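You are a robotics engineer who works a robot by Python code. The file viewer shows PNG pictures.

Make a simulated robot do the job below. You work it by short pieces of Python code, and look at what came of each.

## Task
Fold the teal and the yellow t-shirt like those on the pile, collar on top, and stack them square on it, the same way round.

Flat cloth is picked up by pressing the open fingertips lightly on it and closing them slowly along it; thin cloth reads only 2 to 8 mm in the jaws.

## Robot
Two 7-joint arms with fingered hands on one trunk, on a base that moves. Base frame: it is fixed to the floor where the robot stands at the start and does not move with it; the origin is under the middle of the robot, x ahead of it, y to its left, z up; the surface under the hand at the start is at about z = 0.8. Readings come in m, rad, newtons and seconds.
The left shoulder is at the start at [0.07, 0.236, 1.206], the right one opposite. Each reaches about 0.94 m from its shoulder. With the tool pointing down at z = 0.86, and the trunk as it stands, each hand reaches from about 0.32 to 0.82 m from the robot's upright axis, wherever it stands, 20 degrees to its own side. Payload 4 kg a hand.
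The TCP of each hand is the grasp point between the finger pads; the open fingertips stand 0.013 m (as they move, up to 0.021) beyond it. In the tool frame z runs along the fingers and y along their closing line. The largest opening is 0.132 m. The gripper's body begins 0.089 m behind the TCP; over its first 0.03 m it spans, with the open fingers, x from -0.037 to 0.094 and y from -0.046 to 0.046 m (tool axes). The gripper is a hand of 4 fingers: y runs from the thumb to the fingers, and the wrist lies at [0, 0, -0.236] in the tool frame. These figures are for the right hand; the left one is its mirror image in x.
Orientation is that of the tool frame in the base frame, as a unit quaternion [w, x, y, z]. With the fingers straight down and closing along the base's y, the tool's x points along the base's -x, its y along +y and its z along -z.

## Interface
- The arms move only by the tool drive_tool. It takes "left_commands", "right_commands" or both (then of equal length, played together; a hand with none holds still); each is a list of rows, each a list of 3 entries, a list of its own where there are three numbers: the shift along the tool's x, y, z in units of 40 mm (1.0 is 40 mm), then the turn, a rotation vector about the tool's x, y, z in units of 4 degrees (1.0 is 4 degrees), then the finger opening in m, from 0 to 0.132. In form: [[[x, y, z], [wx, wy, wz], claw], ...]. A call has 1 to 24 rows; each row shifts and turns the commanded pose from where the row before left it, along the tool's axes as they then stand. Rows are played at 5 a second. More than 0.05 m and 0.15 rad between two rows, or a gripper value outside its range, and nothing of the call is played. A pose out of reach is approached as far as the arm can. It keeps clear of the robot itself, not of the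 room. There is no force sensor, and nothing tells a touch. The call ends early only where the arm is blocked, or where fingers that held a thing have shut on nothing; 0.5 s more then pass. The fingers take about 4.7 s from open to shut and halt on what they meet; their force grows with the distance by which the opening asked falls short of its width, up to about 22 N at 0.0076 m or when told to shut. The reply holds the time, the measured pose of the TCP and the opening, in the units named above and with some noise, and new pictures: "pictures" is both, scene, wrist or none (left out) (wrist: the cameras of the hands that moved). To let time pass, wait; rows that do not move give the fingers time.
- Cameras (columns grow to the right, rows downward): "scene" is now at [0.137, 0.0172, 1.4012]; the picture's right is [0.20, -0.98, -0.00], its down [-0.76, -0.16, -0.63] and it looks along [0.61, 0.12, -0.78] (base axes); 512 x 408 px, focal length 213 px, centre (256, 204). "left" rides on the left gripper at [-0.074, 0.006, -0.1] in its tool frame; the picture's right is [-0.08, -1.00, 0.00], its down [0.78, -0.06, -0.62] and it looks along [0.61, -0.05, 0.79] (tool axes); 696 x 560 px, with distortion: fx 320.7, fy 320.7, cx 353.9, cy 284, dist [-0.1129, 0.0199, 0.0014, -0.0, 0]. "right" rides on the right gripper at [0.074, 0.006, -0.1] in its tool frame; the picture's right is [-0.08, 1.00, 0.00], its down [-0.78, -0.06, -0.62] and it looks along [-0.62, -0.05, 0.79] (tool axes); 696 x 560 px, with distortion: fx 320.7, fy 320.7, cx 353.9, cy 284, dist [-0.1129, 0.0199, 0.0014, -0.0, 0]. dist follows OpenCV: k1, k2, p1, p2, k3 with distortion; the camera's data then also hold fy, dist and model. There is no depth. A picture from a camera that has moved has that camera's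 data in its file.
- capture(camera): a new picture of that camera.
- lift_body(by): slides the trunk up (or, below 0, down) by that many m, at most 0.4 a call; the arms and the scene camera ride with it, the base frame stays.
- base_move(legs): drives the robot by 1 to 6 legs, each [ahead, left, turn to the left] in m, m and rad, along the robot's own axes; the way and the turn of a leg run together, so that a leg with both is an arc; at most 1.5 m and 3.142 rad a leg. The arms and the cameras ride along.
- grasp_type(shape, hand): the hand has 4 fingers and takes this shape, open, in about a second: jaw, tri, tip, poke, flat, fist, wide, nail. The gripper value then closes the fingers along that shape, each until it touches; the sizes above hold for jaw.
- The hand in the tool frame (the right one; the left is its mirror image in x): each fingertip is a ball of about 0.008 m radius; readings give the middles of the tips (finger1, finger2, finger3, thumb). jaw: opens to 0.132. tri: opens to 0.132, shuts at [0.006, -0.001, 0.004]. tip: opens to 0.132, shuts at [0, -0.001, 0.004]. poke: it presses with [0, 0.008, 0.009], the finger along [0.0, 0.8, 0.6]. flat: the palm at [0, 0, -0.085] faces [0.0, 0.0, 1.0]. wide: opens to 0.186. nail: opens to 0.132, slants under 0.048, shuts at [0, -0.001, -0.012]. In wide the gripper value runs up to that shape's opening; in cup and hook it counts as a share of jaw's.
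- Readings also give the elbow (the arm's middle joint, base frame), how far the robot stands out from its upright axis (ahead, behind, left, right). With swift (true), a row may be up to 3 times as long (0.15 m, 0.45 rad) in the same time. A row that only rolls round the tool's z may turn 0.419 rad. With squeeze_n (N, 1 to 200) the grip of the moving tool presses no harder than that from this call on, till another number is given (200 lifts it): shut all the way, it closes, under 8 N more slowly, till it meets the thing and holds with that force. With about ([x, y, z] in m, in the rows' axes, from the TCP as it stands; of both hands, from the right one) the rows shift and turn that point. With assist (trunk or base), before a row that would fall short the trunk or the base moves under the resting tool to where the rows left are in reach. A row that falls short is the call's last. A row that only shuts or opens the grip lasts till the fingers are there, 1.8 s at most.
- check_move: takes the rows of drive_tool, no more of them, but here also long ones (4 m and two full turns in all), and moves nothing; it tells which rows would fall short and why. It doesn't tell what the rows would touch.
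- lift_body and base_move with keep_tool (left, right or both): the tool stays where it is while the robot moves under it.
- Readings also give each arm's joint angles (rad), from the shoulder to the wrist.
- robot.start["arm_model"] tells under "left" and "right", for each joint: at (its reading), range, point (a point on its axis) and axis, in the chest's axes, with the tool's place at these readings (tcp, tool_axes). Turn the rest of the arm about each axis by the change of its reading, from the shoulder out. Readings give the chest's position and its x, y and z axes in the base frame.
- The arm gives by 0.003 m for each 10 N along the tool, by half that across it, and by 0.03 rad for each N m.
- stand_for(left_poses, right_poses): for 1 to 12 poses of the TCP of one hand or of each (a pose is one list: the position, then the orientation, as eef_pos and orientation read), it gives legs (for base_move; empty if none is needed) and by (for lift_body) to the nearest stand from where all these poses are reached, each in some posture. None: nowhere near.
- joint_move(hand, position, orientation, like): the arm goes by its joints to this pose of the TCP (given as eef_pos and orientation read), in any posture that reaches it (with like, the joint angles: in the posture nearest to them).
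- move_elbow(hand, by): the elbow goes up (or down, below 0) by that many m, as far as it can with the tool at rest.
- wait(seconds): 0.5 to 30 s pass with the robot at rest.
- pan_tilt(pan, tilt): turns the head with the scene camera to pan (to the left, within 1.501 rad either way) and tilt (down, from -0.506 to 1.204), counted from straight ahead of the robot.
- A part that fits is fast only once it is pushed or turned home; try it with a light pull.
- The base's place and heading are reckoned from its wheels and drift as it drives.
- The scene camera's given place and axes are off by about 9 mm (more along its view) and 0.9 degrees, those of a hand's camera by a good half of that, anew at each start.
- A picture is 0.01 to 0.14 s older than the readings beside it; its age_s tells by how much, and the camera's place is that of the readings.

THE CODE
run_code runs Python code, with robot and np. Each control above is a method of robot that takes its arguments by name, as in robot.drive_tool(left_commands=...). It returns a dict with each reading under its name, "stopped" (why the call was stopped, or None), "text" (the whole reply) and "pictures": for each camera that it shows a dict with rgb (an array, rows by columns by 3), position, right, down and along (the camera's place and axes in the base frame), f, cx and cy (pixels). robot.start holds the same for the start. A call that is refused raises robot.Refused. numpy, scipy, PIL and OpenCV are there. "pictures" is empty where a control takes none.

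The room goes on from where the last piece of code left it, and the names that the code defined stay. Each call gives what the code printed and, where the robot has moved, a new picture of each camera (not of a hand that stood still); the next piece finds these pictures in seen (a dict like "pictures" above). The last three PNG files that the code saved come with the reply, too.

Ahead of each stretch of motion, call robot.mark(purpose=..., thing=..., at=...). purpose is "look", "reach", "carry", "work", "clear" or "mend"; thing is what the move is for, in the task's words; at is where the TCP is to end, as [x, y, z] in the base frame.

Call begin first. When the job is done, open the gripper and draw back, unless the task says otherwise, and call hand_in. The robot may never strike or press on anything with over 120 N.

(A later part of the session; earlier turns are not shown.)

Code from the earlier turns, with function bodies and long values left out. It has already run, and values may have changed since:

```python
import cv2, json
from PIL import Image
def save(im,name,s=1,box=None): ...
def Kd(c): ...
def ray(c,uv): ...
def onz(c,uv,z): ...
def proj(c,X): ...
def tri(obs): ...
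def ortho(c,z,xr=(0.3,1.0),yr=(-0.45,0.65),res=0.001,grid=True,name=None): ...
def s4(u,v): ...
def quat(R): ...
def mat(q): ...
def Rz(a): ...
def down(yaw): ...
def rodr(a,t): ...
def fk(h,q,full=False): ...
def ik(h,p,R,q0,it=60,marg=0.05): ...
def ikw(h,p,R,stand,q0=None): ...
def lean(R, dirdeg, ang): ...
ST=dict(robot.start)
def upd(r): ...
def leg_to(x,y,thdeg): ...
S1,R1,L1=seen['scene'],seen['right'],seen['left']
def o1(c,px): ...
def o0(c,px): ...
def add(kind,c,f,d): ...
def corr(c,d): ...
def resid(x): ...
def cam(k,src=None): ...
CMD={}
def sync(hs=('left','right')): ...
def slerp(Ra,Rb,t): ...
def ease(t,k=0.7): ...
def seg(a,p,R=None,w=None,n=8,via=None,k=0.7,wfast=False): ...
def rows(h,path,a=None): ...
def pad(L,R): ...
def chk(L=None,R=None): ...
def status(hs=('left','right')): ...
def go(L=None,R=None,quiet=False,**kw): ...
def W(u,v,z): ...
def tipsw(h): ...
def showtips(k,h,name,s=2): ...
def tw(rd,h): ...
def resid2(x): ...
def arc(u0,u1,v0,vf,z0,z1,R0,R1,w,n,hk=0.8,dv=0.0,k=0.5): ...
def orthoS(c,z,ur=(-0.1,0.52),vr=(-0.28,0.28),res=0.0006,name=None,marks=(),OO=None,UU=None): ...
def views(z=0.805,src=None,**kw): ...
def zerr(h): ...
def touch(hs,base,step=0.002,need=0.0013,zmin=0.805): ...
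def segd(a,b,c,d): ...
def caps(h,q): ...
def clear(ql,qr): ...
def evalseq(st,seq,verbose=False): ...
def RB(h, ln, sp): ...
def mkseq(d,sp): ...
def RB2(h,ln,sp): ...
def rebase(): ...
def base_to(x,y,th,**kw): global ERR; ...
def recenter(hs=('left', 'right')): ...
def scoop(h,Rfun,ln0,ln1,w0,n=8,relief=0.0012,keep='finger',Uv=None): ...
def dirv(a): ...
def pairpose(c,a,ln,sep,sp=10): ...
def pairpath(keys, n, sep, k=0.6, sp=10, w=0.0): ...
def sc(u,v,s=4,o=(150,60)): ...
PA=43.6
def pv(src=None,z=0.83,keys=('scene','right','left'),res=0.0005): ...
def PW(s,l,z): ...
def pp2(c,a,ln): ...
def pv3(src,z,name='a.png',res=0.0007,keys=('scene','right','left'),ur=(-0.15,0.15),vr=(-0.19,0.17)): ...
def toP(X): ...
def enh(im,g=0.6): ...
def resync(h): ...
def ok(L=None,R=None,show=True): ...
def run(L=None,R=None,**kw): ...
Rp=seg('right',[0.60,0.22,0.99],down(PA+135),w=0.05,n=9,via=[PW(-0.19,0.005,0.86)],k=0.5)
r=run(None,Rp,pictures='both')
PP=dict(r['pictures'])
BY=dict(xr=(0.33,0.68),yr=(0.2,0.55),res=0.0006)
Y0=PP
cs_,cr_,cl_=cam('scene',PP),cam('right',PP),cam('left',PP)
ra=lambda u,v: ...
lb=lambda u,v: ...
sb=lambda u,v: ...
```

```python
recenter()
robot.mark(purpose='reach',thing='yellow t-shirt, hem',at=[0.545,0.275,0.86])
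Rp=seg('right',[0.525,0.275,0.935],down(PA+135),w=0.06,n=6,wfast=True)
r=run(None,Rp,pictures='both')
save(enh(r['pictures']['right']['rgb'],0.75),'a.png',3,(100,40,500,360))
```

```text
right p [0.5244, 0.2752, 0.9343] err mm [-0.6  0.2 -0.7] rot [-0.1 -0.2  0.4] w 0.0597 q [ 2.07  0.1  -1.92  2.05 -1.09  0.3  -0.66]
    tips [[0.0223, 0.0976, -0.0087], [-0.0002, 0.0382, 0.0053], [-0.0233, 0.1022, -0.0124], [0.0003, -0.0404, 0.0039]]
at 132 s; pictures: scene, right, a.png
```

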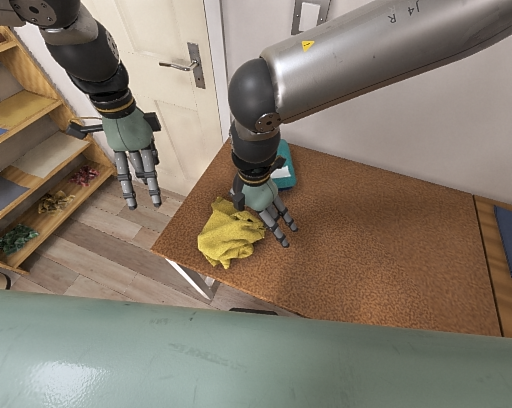

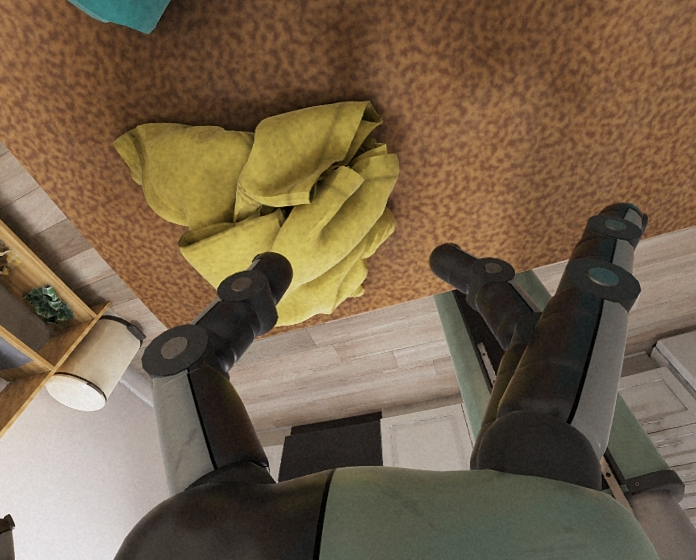

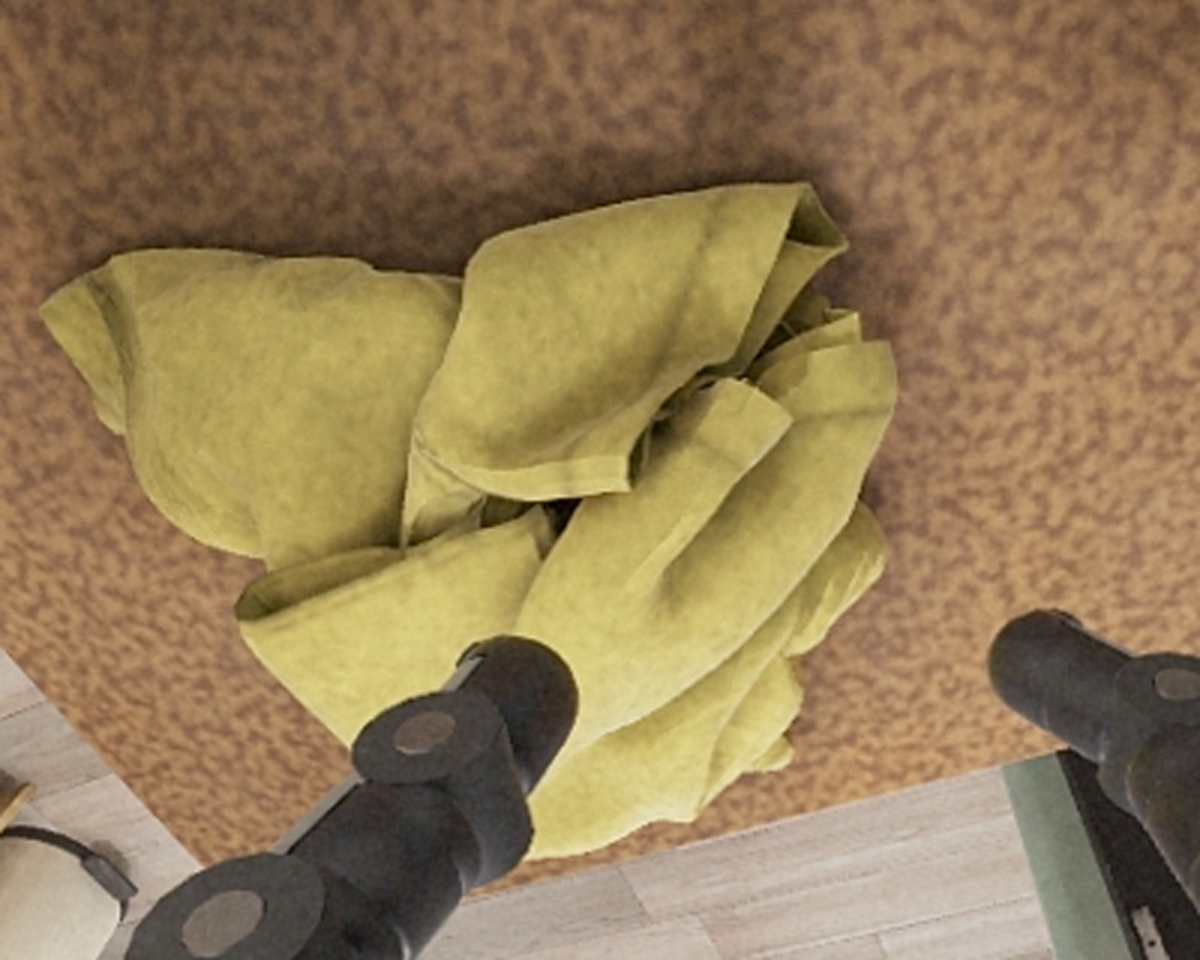

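```python
Y1=r['pictures']; c1=cam('right',Y1); c0_=cam('right',Y0); r3=lambda u,v: sc(u,v,3,(100,40))
for nm,a,b in [('b tip top',(965,80),(808,183)),('b tip low',(1020,140),(847,245)),('b base',(590,160),(482,243)),('b under',(742,467),(630,491)),('a tip',(72,208),(40,313)),('a2',(165,340),(122,433)),('a3',(160,147),(115,255)),('c ridge',(935,381),(792,420)),('c end',(1073,263),(889,342))]:
    print(nm,tri([(c0_,ra(*a)),(c1,r3(*b))]))
Lp=seg('left',[0.548,0.432,0.895],down(90),w=0.045,n=11,via=[[0.52,0.46,1.0]],k=0.3)
Rp=seg('right',[0.56,0.272,0.905],lean(down(95),185,12),w=0.04,n=11,k=0.1,wfast=True)
robot.mark(purpose='reach',thing='yellow t-shirt, sleeve and hemmed end',at=[0.56,0.272,0.83])
r=run(Lp,Rp,pictures='both')
```

```text
b tip top (array([0.572, 0.262, 0.806]), [array([0.4, 0.3]), array([-0.5, -0.4])])
b tip low (array([0.557, 0.254, 0.803]), [array([0.5, 0.4]), array([-0.6, -0.5])])
b base (array([0.568, 0.334, 0.816]), [array([0., 0.]), array([-0.1, -0. ])])
b under (array([0.528, 0.302, 0.867]), [array([0.8, 0.5]), array([-1.1, -0.8])])
a tip (array([0.566, 0.455, 0.802]), [array([-0.2,  0. ]), array([ 0.3, -0. ])])
a2 (array([0.532, 0.45 , 0.799]), [array([ 0.4, -0.1]), array([-0.5,  0.1])])
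a3 (array([0.576, 0.43 , 0.801]), [array([ 0., -0.]), array([-0.,  0.])])
c ridge (array([0.533, 0.269, 0.851]), [array([0.2, 0.1]), array([-0.2, -0.2])])
c end (array([0.538, 0.245, 0.817]), [array([-0., -0.]), array([0.1, 0.1])])
left p [0.5484, 0.4315, 0.8947] err mm [ 0.4 -0.5 -0.3] rot [ 0.  -0.2 -0.2] w 0.0422 q [ 2.05  0.48 -2.2   1.98 -1.05  0.24 -0.68]
    tips [[-0.0235, 0.1014, -0.0117], [-0.0001, 0.0283, 0.0061], [0.023, 0.1016, -0.0129], [-0.0001, -0.0323, 0.0042]]
right p [0.5605, 0.2719, 0.9048] err mm [ 0.5 -0.1 -0.2] rot [-0.1 -0.1  0.3] w 0.0395 q [ 1.83  0.26 -1.86  1.88 -1.19  0.36  0.5 ]
    tips [[0.0223, 0.0952, -0.0067], [0.0006, 0.0281, 0.0053], [-0.023, 0.1014, -0.0096], [-0.0001, -0.0294, 0.0046]]
at 135 s; pictures: scene, right, left
```

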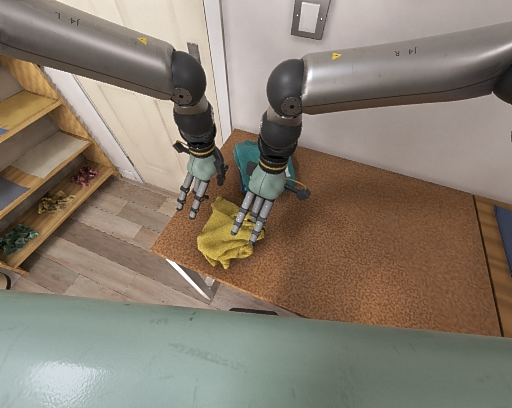

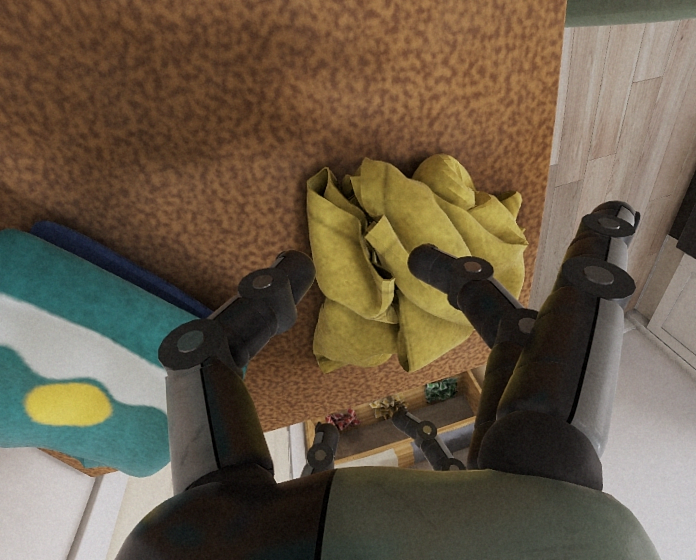

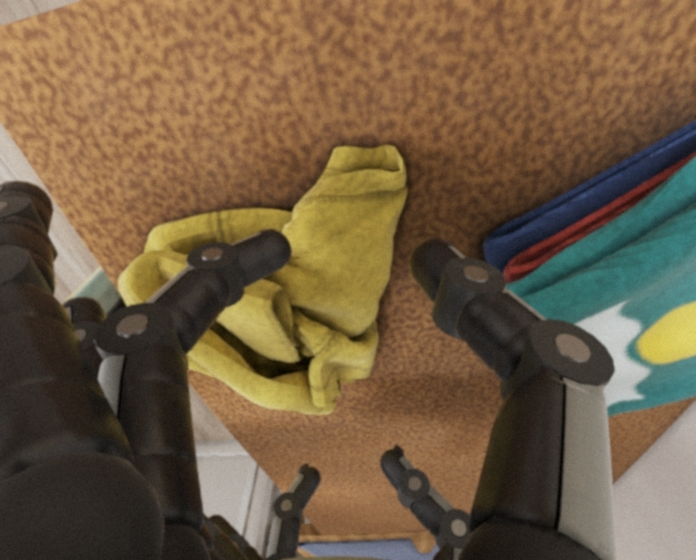

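```python
Y2=r['pictures']
save(enh(Y2['right']['rgb'],0.8),'a.png',4,(280,135,545,390)); save(Y2['left']['rgb'],'b.png',4,(190,130,440,425))
```

```text
at 135 s; pictures: a.png, b.png
```

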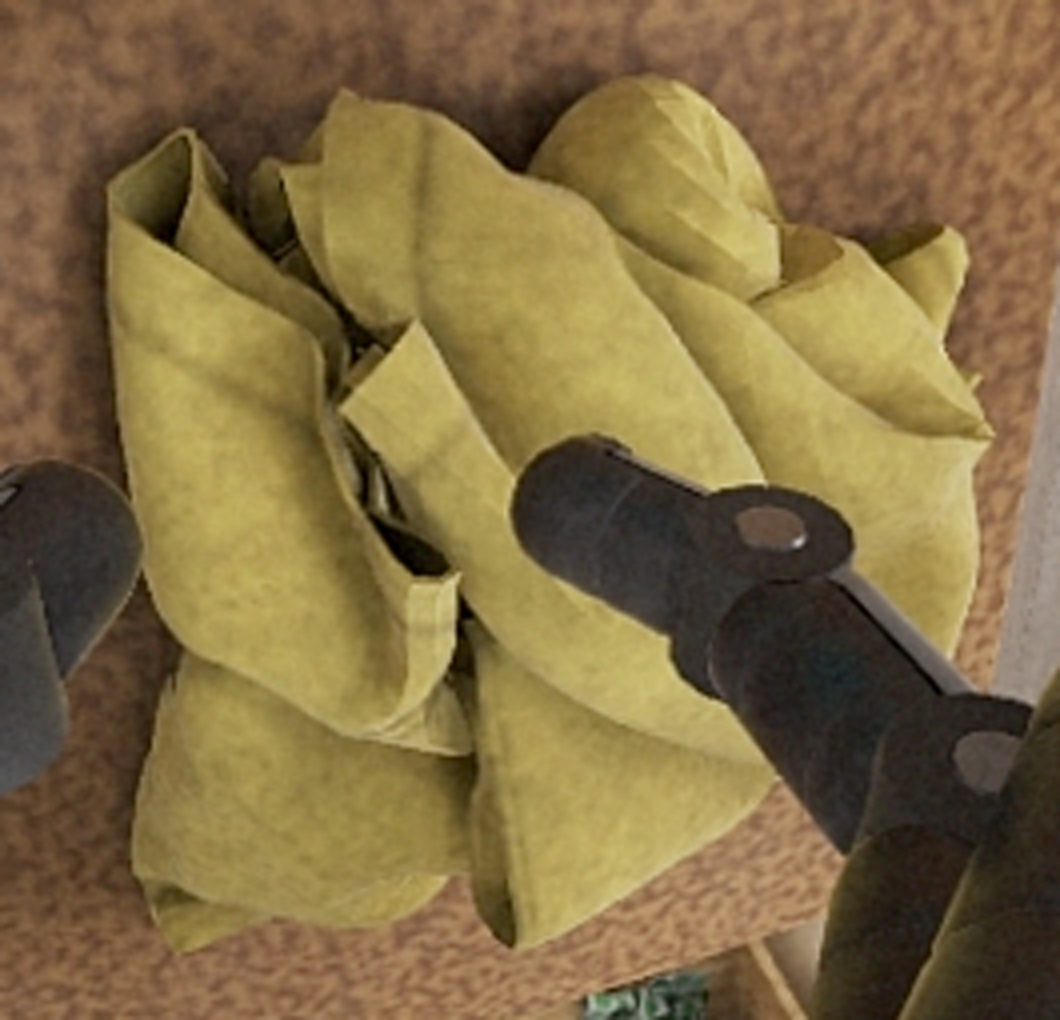

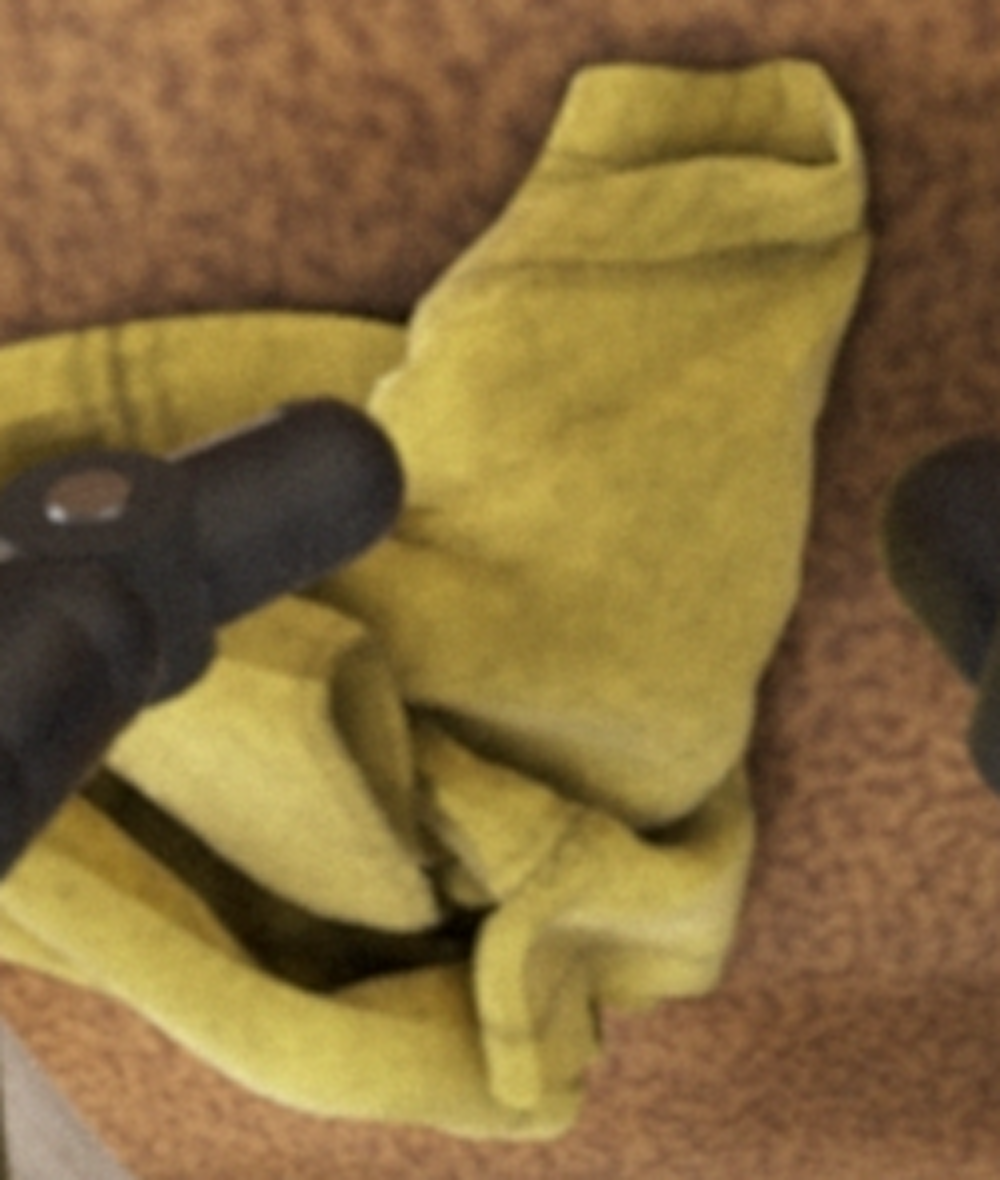

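```python
c2=cam('right',Y2); r4=lambda u,v: sc(u,v,4,(280,135))
for nm,a,b in [('tip top',(808,183),(108,188)),('tip low',(847,245),(188,128)),('c low',(820,296),(268,158)),('base',(482,243),(185,645))]: print(nm,tri([(c1,r3(*a)),(c2,r4(*b))]))
recenter()
robot.mark(purpose='reach',thing='yellow t-shirt, sleeve tip',at=[0.575,0.277,0.818])
Rp=seg('right',[0.575,0.277,0.828],lean(down(92),182,12),w=0.02,n=6,via=[[0.58,0.277,0.88]],wfast=True)
Lp=seg('left',[0.50,0.44,1.0],down(95),n=6)
r=run(Lp,Rp,pictures='both')
save(enh(r['pictures']['right']['rgb'],0.8),'a.png',4,(250,150,500,390))
```

```text
tip top (array([0.573, 0.262, 0.817]), [array([ 0. , -0.3]), array([0.3, 0. ])])
tip low (array([0.56 , 0.254, 0.814]), [array([ 0.1, -0.9]), array([1. , 0.2])])
c low (array([0.547, 0.26 , 0.81 ]), [array([-0. ,  0.5]), array([-0.5, -0.1])])
base (array([0.571, 0.324, 0.852]), [array([0.6, 5.1]), array([-4.2, -0.2])])
left p [0.4995, 0.4403, 1.0004] err mm [-0.5  0.3  0.4] rot [-0.2 -0.  -0.2] w 0.0422 q [ 2.31  0.64 -2.12  2.14 -1.19  0.44 -0.59]
    tips [[-0.0235, 0.1014, -0.0117], [0.0003, 0.0296, 0.0057], [0.023, 0.1016, -0.0129], [-0.0001, -0.0323, 0.0042]]
right p [0.5746, 0.2764, 0.828] err mm [-0.4 -0.6  0. ] rot [-0.3 -0.1  0.5] w 0.0198 q [ 1.72  0.24 -1.97  1.78 -1.1   0.25  0.46]
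    tips [[0.0228, 0.1001, -0.0098], [0.0006, 0.0178, 0.005], [-0.0227, 0.1017, -0.0116], [0.0003, -0.0202, 0.004]]
at 137 s; pictures: scene, right, left, a.png
```

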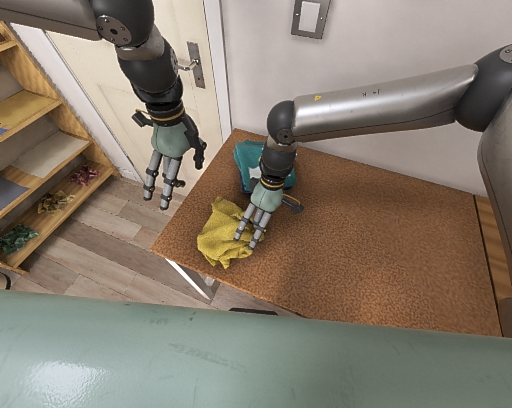

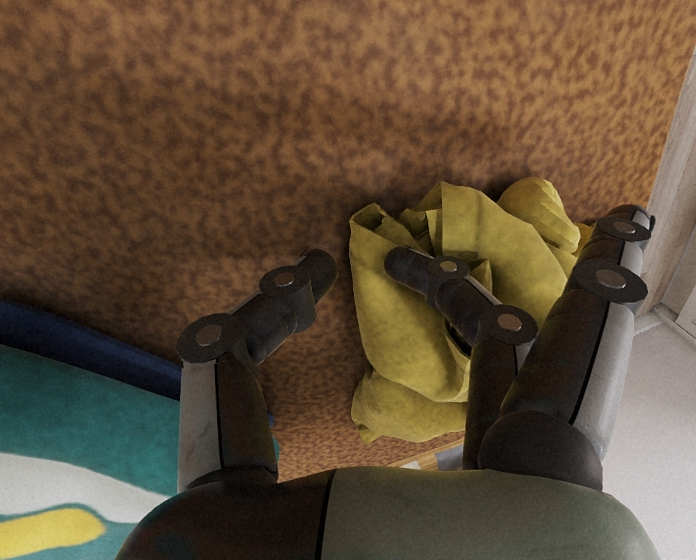

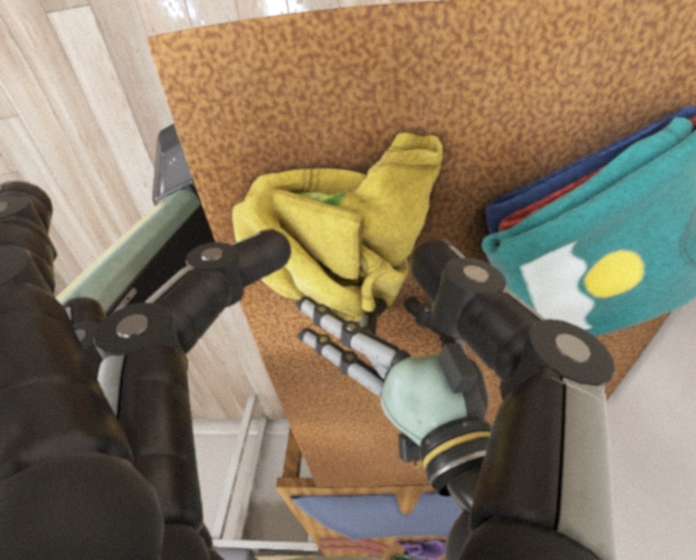

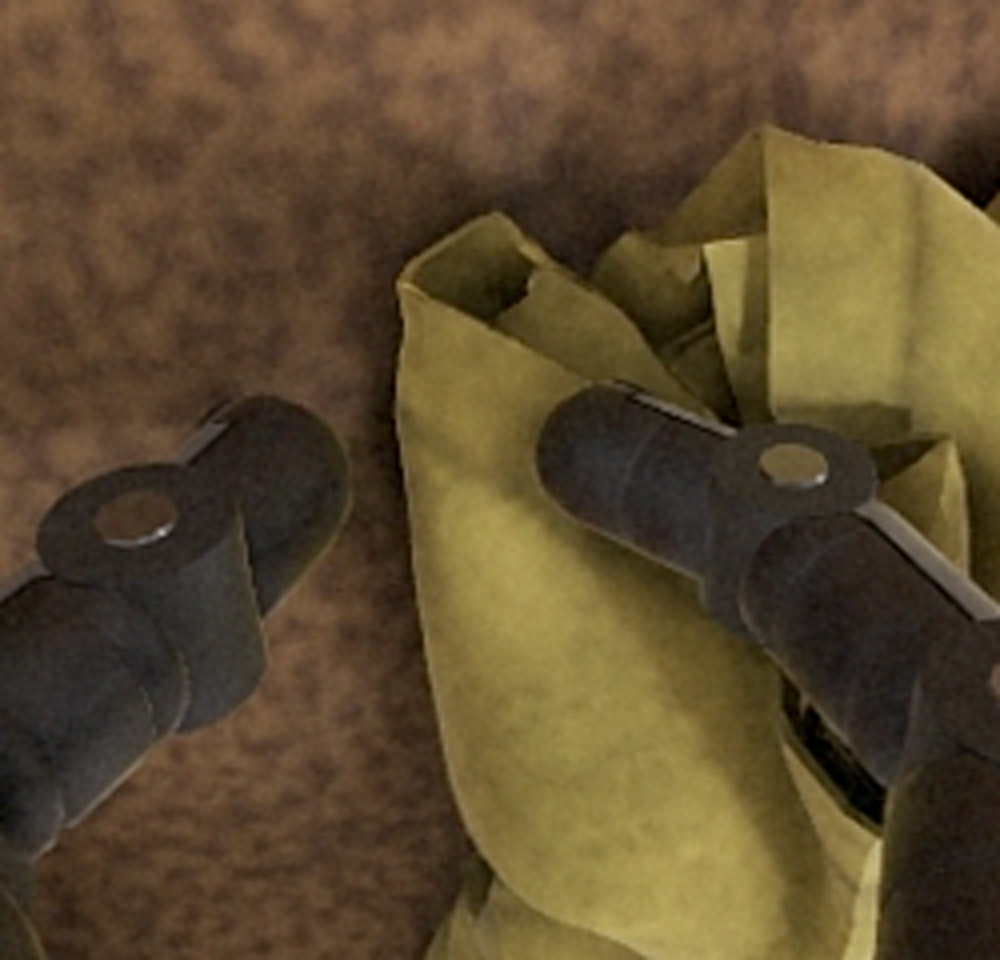

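```python
Rp=seg('right',[0.575,0.277,0.8205],n=2)
Rp+=seg(Rp[-1],[0.569,0.277,0.8195],lean(down(92),182,20),w=0,n=5,k=0)
r=run(None,Rp+[Rp[-1]]*3,pictures='both')
```

```text
right p [0.5693, 0.2766, 0.8193] err mm [ 0.3 -0.4 -0.2] rot [ 0.  -0.1 -0. ] w 0.0 q [ 1.66  0.27 -1.96  1.7  -1.07  0.36  0.37]
    tips [[0.0217, 0.0962, -0.0067], [0.0002, 0.0079, 0.0069], [-0.0232, 0.0934, -0.0053], [-0.0007, -0.0088, 0.0052]]
at 140 s; pictures: scene, right
```

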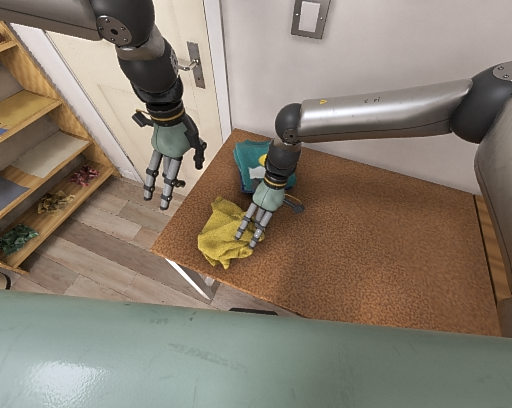

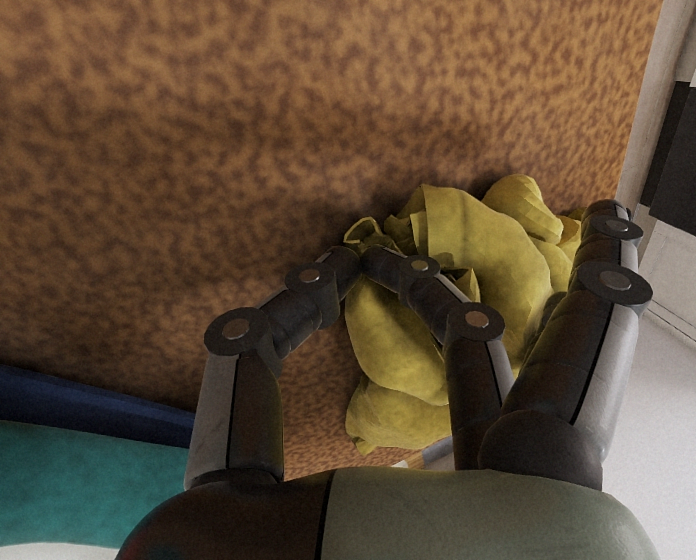

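```python
robot.mark(purpose='work',thing='yellow t-shirt, draw it out by the sleeve',at=[0.72,-0.2,1.05])
Rp=[CMD['right']]*2+seg('right',[0.574,0.268,0.85],lean(down(92),182,15),n=4)
r=run(None,Rp,pictures='both')
```

```text
right p [0.5738, 0.2678, 0.85] err mm [-0.2 -0.2  0. ] rot [-0.   0.1  0.1] w 0.0 q [ 1.73  0.29 -1.93  1.8  -1.12  0.32  0.44]
    tips [[0.0239, 0.0777, 0.0022], [0.0002, 0.0079, 0.0069], [-0.0228, 0.0889, -0.0013], [-0.0007, -0.0088, 0.0052]]
at 142 s; pictures: scene, right
```

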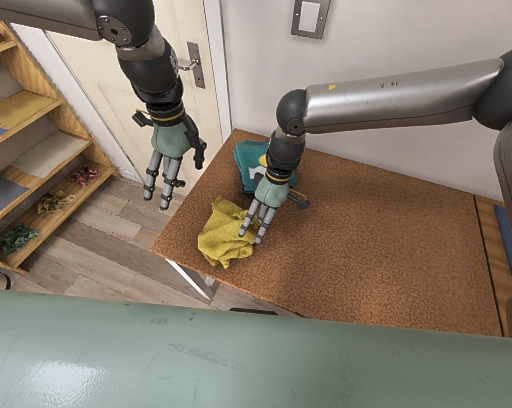

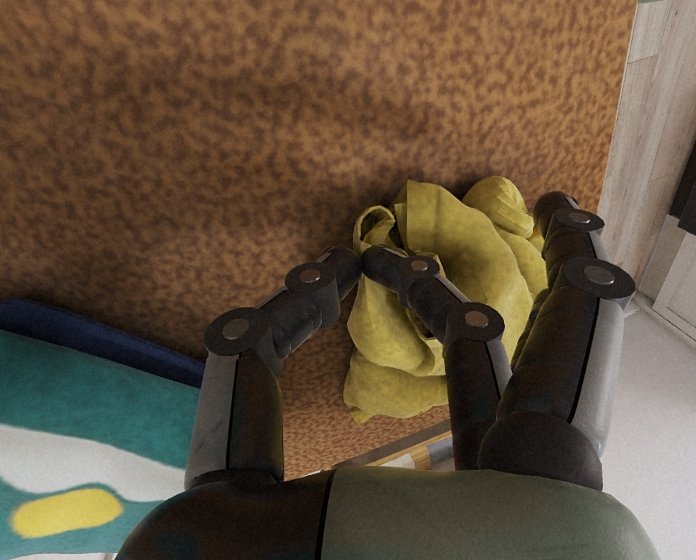

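```python
TN=13.5; Nn=dirv(TN)[:2]; Tt=dirv(TN+90)[:2]
def T(n,t,z): return np.r_[n*Nn+t*Tt,z]
def toT(X): return np.array([X[:2]@Nn,X[:2]@Tt,X[2]])
HR=lean(down(TN+90),TN,30)
Rall=seg('right',T(0.68,-0.10,1.37),HR,n=22,via=[[0.59,0.24,1.0],T(0.66,0.0,1.25)],k=0.6)
print(ok(None,Rall))
r=run(None,Rall[:11],pictures='both')
```

```text
['right hand would fall short: row 17, 18, 19, 20, 21, 22 (row 17: joint 1, 5 at its end (1 is at the shoulder); short by 0.02 m and 0.035 rad; the last pose is in reach with the trunk moved by 0.05 m; with assist the robot looks for a place from which the rows are in reach)']
False
right p [0.6179, 0.1883, 1.1217] err mm [-1.3 -0.7  0.5] rot [-0.1  0.   0.1] w 0.0 q [ 2.56  0.45 -1.94  2.14 -1.22  0.66  0.47]
    tips [[0.0239, 0.0777, 0.0022], [0.0006, 0.0061, 0.0062], [-0.0228, 0.0889, -0.0013], [0.0002, -0.0085, 0.0039]]
at 145 s; pictures: scene, right
```

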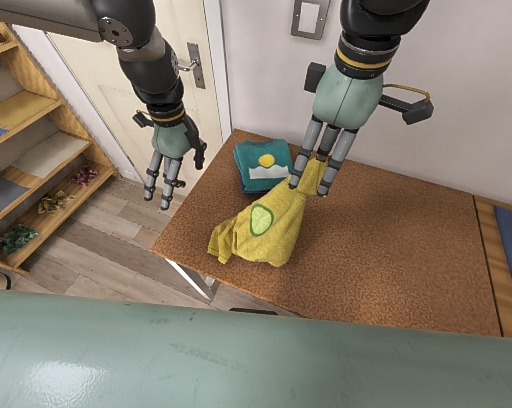

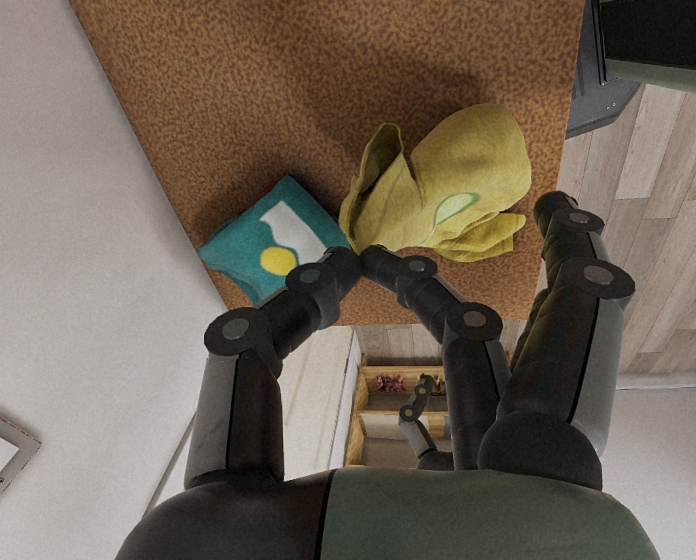

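```python
Y3=dict(r['pictures']); Y3['left']=robot.capture(camera='left')['pictures']['left']
save(Y3['left']['rgb'],'a.png',3,(120,90,520,460)); save(Y3['scene']['rgb'],'b.png',8,(195,160,325,280)); save(enh(Y3['right']['rgb'],0.8),'c.png',5,(330,90,545,285))
```

```text
at 146 s; pictures: a.png, b.png, c.png
```

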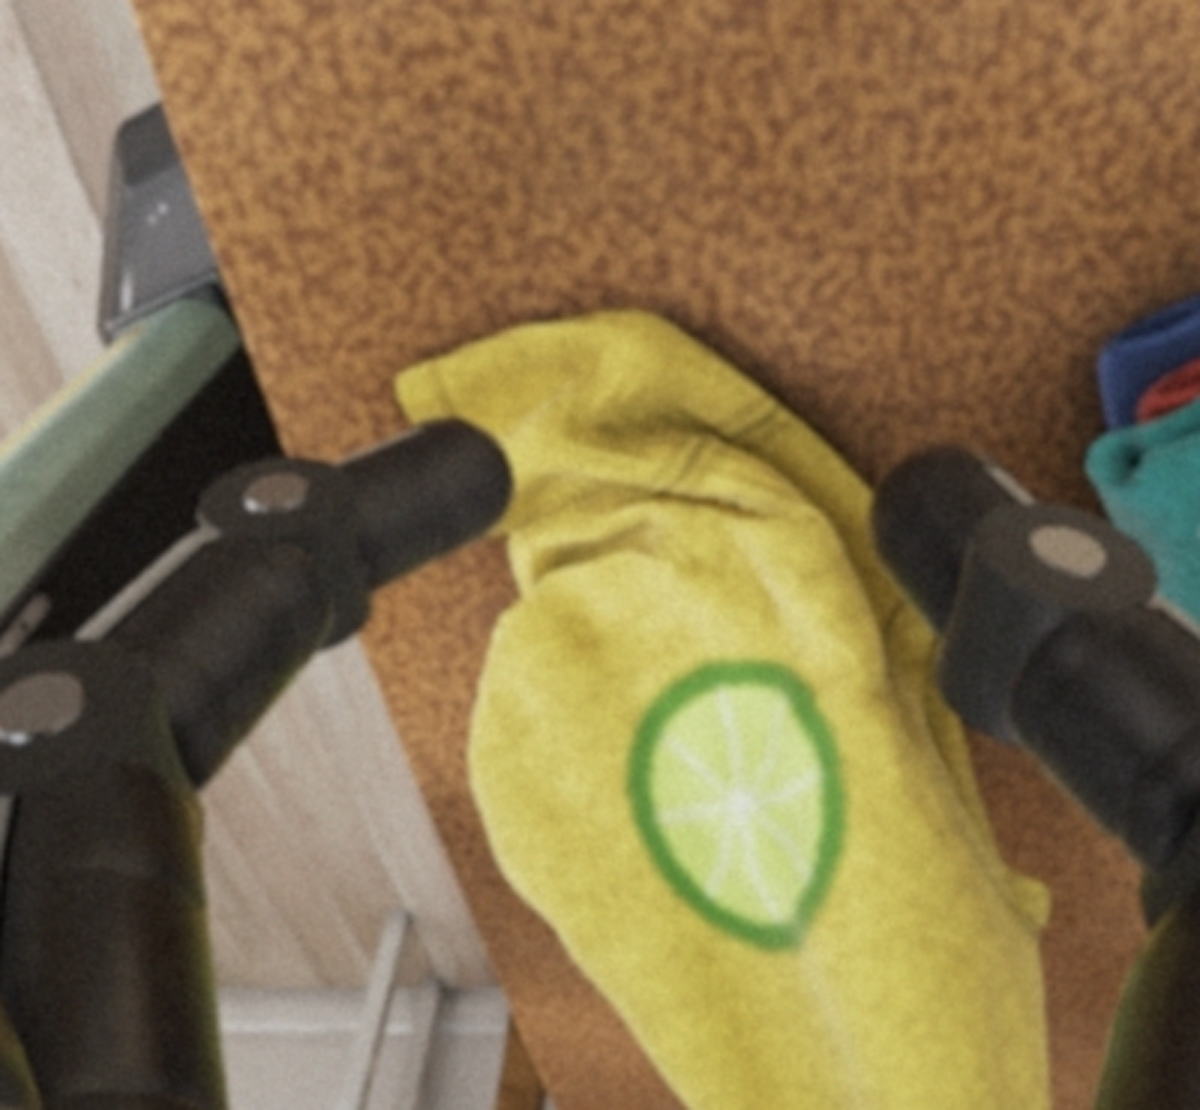

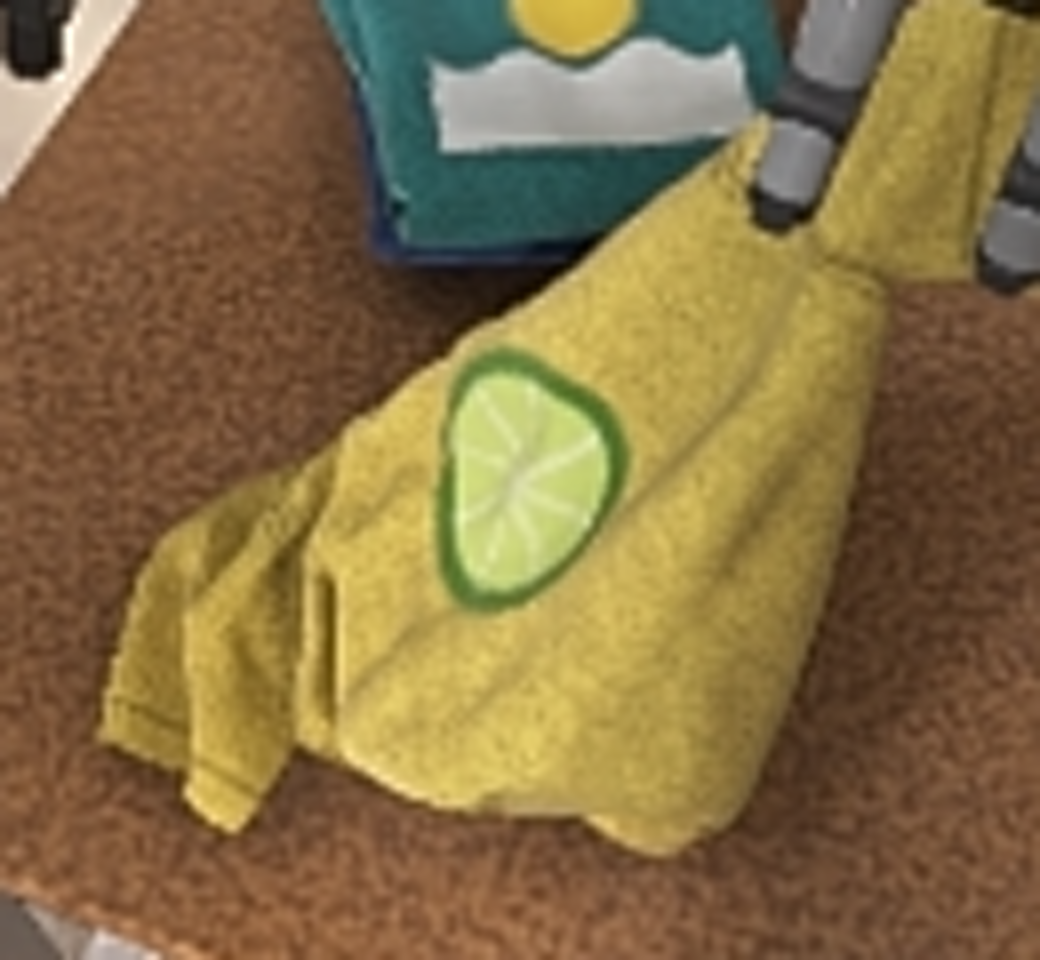

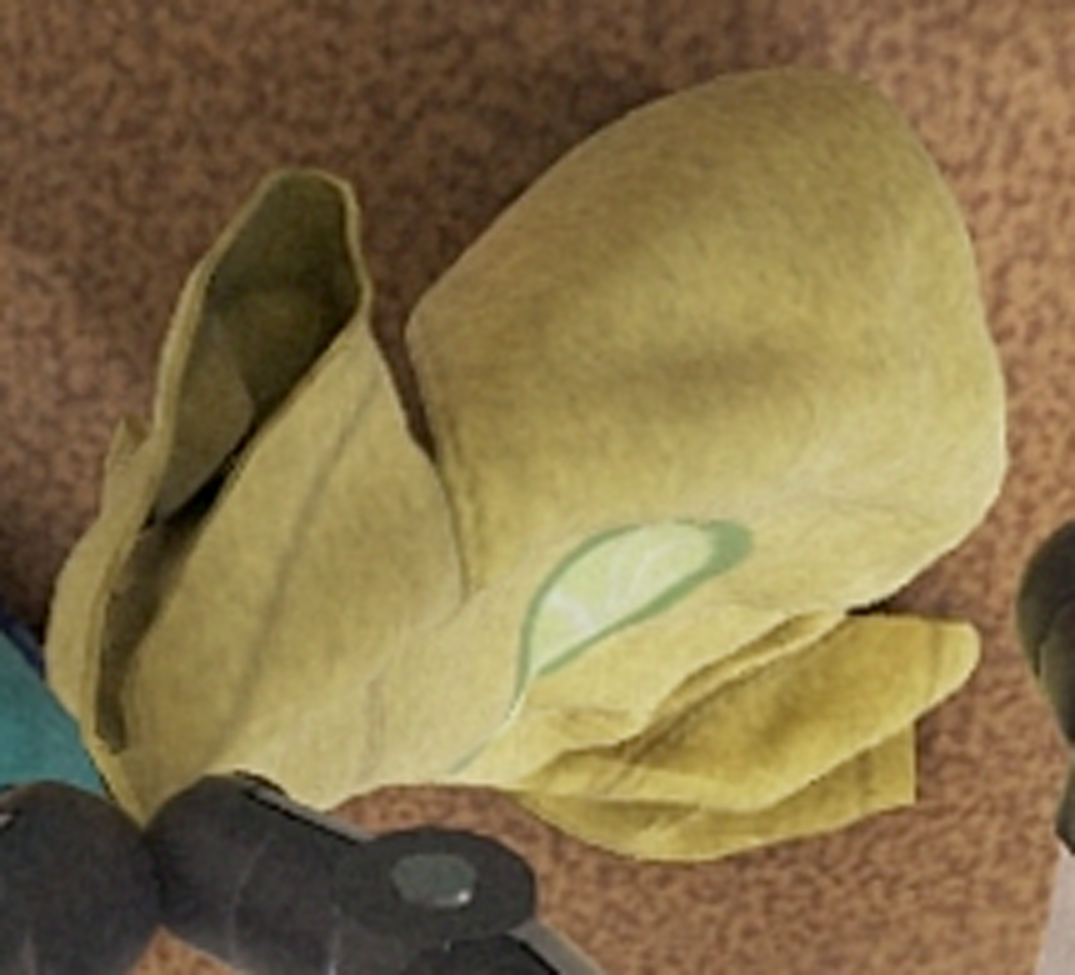

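```python
cs_,cr_,cl_=cam('scene',Y3),cam('right',Y3),cam('left',Y3)
la=lambda u,v: sc(u,v,3,(120,90)); sb=lambda u,v: sc(u,v,8,(195,160)); rc=lambda u,v: sc(u,v,5,(330,90))
print(tri([(cl_,la(396,378)),(cs_,sb(100,738)),(cr_,rc(915,803))]))
tipY=onz(cl_,la(396,378),0.807); e1=onz(cl_,la(520,328),0.81); e2=onz(cl_,la(630,310),0.812); print(tipY,e1,e2,onz(cs_,sb(100,738),0.807),onz(cs_,sb(190,772),0.807),onz(cs_,sb(235,832),0.81))
ed=(e1-tipY)[:2]; ed/=np.linalg.norm(ed); ea=np.degrees(np.arctan2(ed[1],ed[0])); inn=np.array([ed[1],-ed[0]]); print(ea)
g=tipY[:2]+0.018*ed+0.014*inn
RL=lean(down(180+ea),ea-90,6)
Lp=seg('left',[*g,0.85],RL,w=0.028,n=14,via=[[g[0]+0.01,g[1]+0.01,0.95]],k=0.15,wfast=True)
print(ok(Lp+seg(Lp[-1],[*g,0.817],n=3)))
```

```text
(array([0.413, 0.352, 0.812]), [array([-1.2,  1. ]), array([-0. ,  0.8]), array([-2.2,  0.9])])
[0.413 0.35  0.807] [0.453 0.375 0.81 ] [0.487 0.387 0.812] [0.416 0.355 0.807] [0.425 0.322 0.807] [0.417 0.295 0.81 ]
31.83197759832861
True
at 146 s; pictures: scene
```

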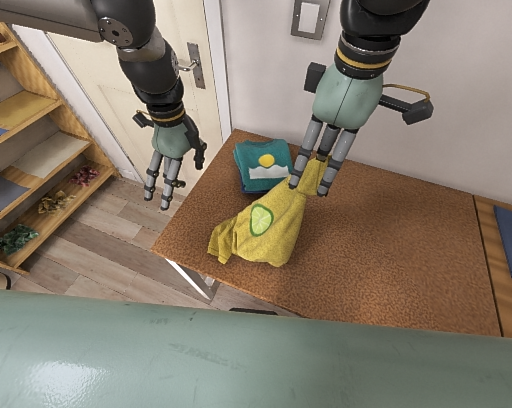

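```python
robot.mark(purpose='reach',thing='yellow t-shirt, other sleeve tip',at=[*g,0.817])
r=run(Lp,None,pictures='both')
def showtips2(k,h,name,src,z=0.805,s=2,box=None):
    c=cam(k,src); im=cv2.resize(enh(c['rgb'],0.85),None,fx=s,fy=s,interpolation=cv2.INTER_CUBIC)
    for t in tw(ST,h):
        t2=t.copy();t2[2]=z; cv2.circle(im,tuple(np.round((proj(c,t2)+.5)*s).astype(int).tolist()),5,(255,0,0),-1)
    if box: im=im[box[1]*s:box[3]*s,box[0]*s:box[2]*s]
    Image.fromarray(im).save(name)
showtips2('left','left','a.png',r['pictures'],s=3,box=(130,80,530,400))
```

```text
Traceback (most recent call last):
  File "code75", line 3, in <module>
    r=run(Lp,None,pictures='both')
  File "code60", line 16, in run
    r=go(L,R,**kw)
  File "code8", line 46, in go
    assert a<=0.0499*lim and b<=0.1499*lim,(h,a,b)
           ^^^^^^^^^^^^^^^^^^^^^^^^^^^^^^^
AssertionError: ('left', np.float64(0.014586070110293326), np.float64(0.15648020175618627))
at 146 s; pictures: scene
```

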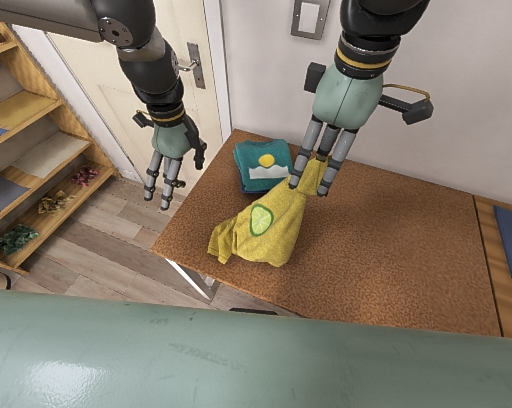

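```python
Lp=seg('left',[*g,0.85],RL,w=0.028,n=16,via=[[g[0]+0.01,g[1]+0.01,0.95]],k=0.15,wfast=True)
r=run(Lp,None,pictures='both')
def showtips2(k,h,name,src,z=0.805,s=2,box=None):
    c=cam(k,src); im=cv2.resize(enh(c['rgb'],0.85),None,fx=s,fy=s,interpolation=cv2.INTER_CUBIC)
    for t in tw(ST,h):
        t2=t.copy();t2[2]=z; cv2.circle(im,tuple(np.round((proj(c,t2)+.5)*s).astype(int).tolist()),5,(255,0,0),-1)
    if box: im=im[box[1]*s:box[3]*s,box[0]*s:box[2]*s]
    Image.fromarray(im).save(name)
showtips2('left','left','a.png',r['pictures'],s=3,box=(130,80,530,400))
```

```text
left p [0.4355, 0.3479, 0.8501] err mm [-0.   0.2  0.1] rot [ 0.   0.  -0.1] w 0.0281 q [ 1.89  0.62 -2.13  2.41 -1.03 -0.1   1.71]
    tips [[-0.0228, 0.103, -0.0128], [-0.0003, 0.0222, 0.0046], [0.023, 0.1019, -0.0102], [-0.0005, -0.0234, 0.0027]]
at 149 s; pictures: scene, left, a.png
```

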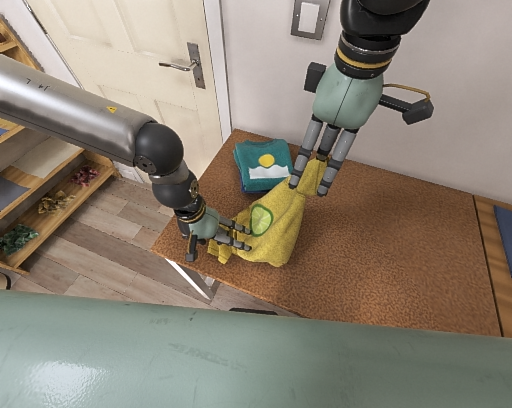

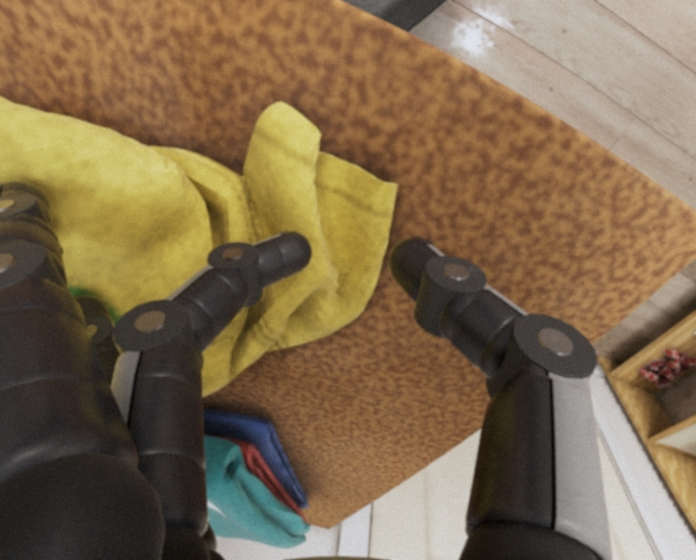

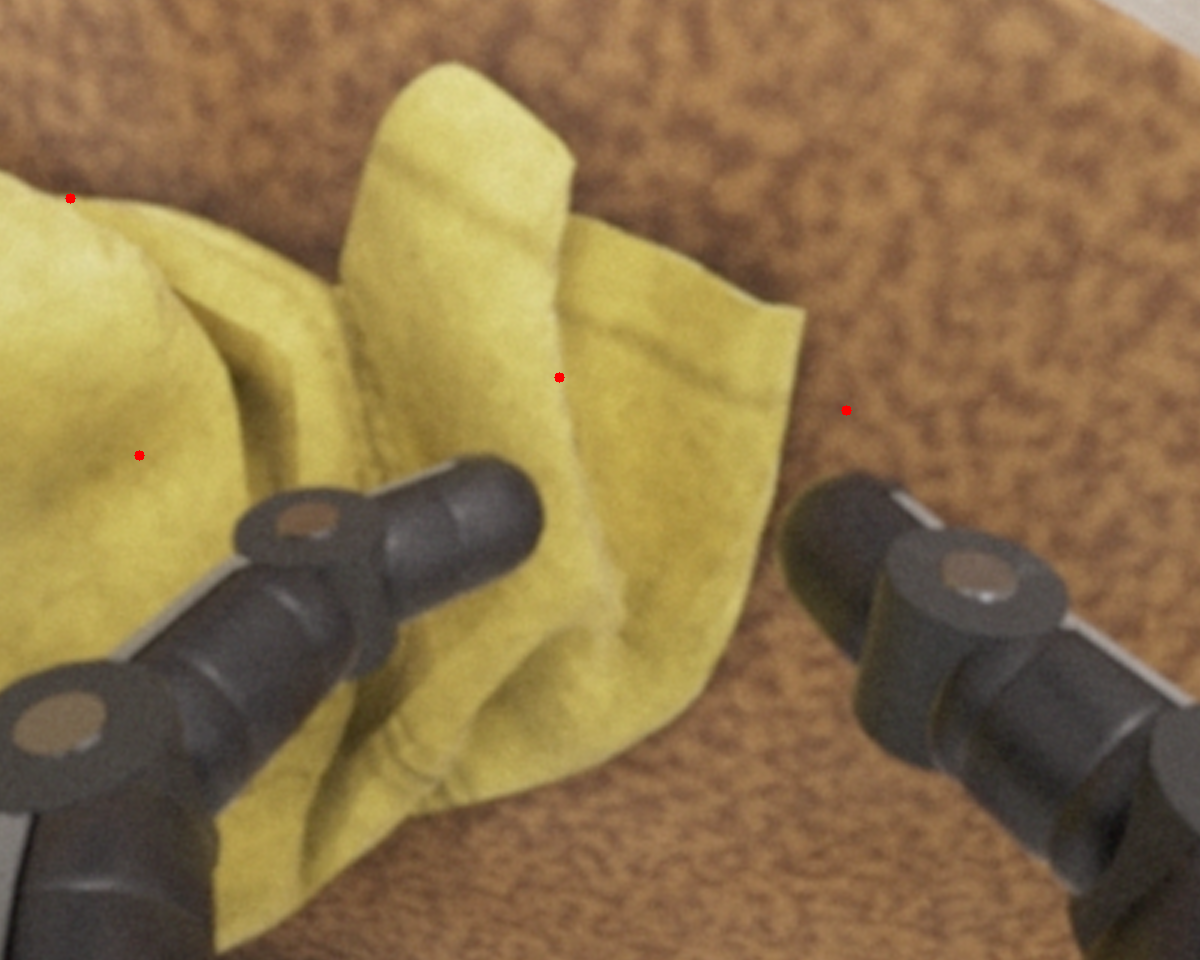

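```python
recenter(['left'])
g2=g-0.002*inn+0.002*ed
r=run(seg('left',[*g2,0.8185],lean(down(180+ea),ea-90,5),w=0.023,n=5,wfast=True),None)
touch(['left'],{'left':0},step=0.0015,need=0.0015)
zc=CMD['left'][0][2]
Lp=seg('left',[*(g2+0.006*inn),zc+0.0007],lean(down(180+ea),ea-90,12),w=0,n=6,k=0)
r=run(Lp+[Lp[-1]]*4,None,pictures='both')
```

```text
left p [0.4364, 0.3501, 0.8188] err mm [ 0.2 -0.4  0.3] rot [-0.1 -0.1 -0. ] w 0.0228 q [ 1.81  0.6  -2.16  2.36 -1.02 -0.18  1.68]
    tips [[-0.0231, 0.1014, -0.01], [-0.0003, 0.0193, 0.0042], [0.0237, 0.1009, -0.0106], [-0.0004, -0.0211, 0.0044]]
{'left': (np.float64(0.817), np.float64(1.5))}
{'left': (np.float64(0.8155), np.float64(2.8))}
left p [0.4391, 0.3459, 0.8179] err mm [-0.2  0.5  1.7] rot [ 0.1 -0.  -0.2] w 0.0103 q [ 1.78  0.72 -2.16  2.37 -0.92 -0.2   1.54]
    tips [[-0.0236, 0.0792, 0.0032], [-0.0001, 0.004, 0.0007], [0.0236, 0.0776, 0.0034], [-0.0002, -0.0119, 0.0022]]
at 157 s; pictures: scene, left
```

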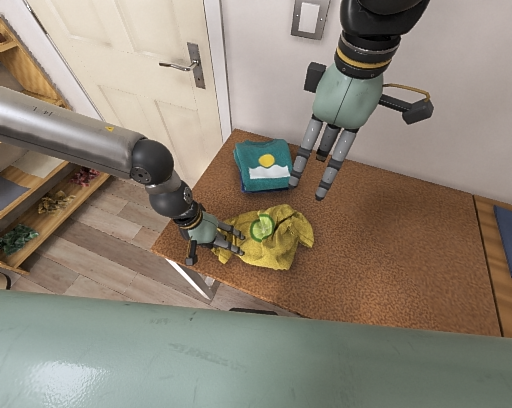

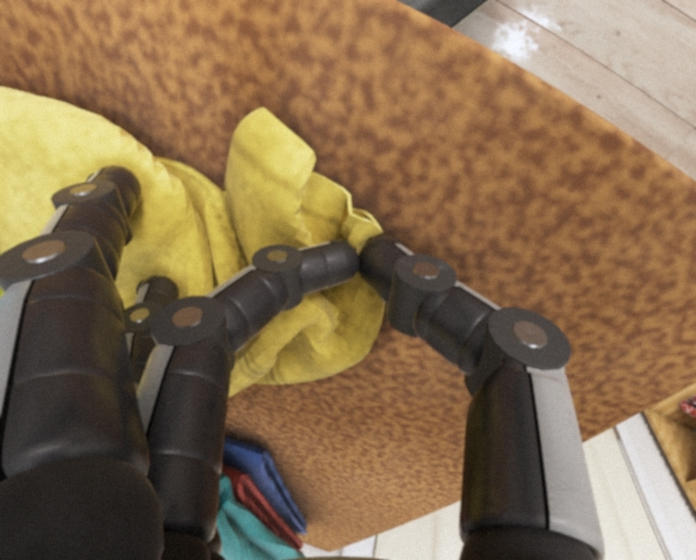

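```python
Y4=dict(r['pictures']); rr=upd(robot.capture(camera='right')); Y4['right']=rr['pictures']['right']
save(enh(Y4['right']['rgb'],0.8),'a.png',4,(330,50,580,290)); save(Y4['scene']['rgb'],'b.png',9,(205,185,325,285)); status()
```

```text
left p [0.4391, 0.3459, 0.8179] err mm [-0.2  0.5  1.7] rot [ 0.1 -0.  -0.2] w 0.0103 q [ 1.78  0.72 -2.16  2.37 -0.92 -0.2   1.54]
    tips [[-0.0236, 0.0792, 0.0032], [-0.0001, 0.004, 0.0007], [0.0236, 0.0776, 0.0034], [-0.0002, -0.0119, 0.0022]]
right p [0.6177, 0.1887, 1.1217] err mm [-1.5 -0.3  0.5] rot [-0.1  0.   0.1] w 0.0 q [ 2.56  0.45 -1.94  2.13 -1.22  0.66  0.47]
    tips [[0.0225, 0.0909, -0.0026], [-0.0005, 0.0063, 0.0055], [-0.0236, 0.0905, -0.0037], [0.0, -0.0086, 0.003]]
at 157 s; pictures: a.png, b.png
```

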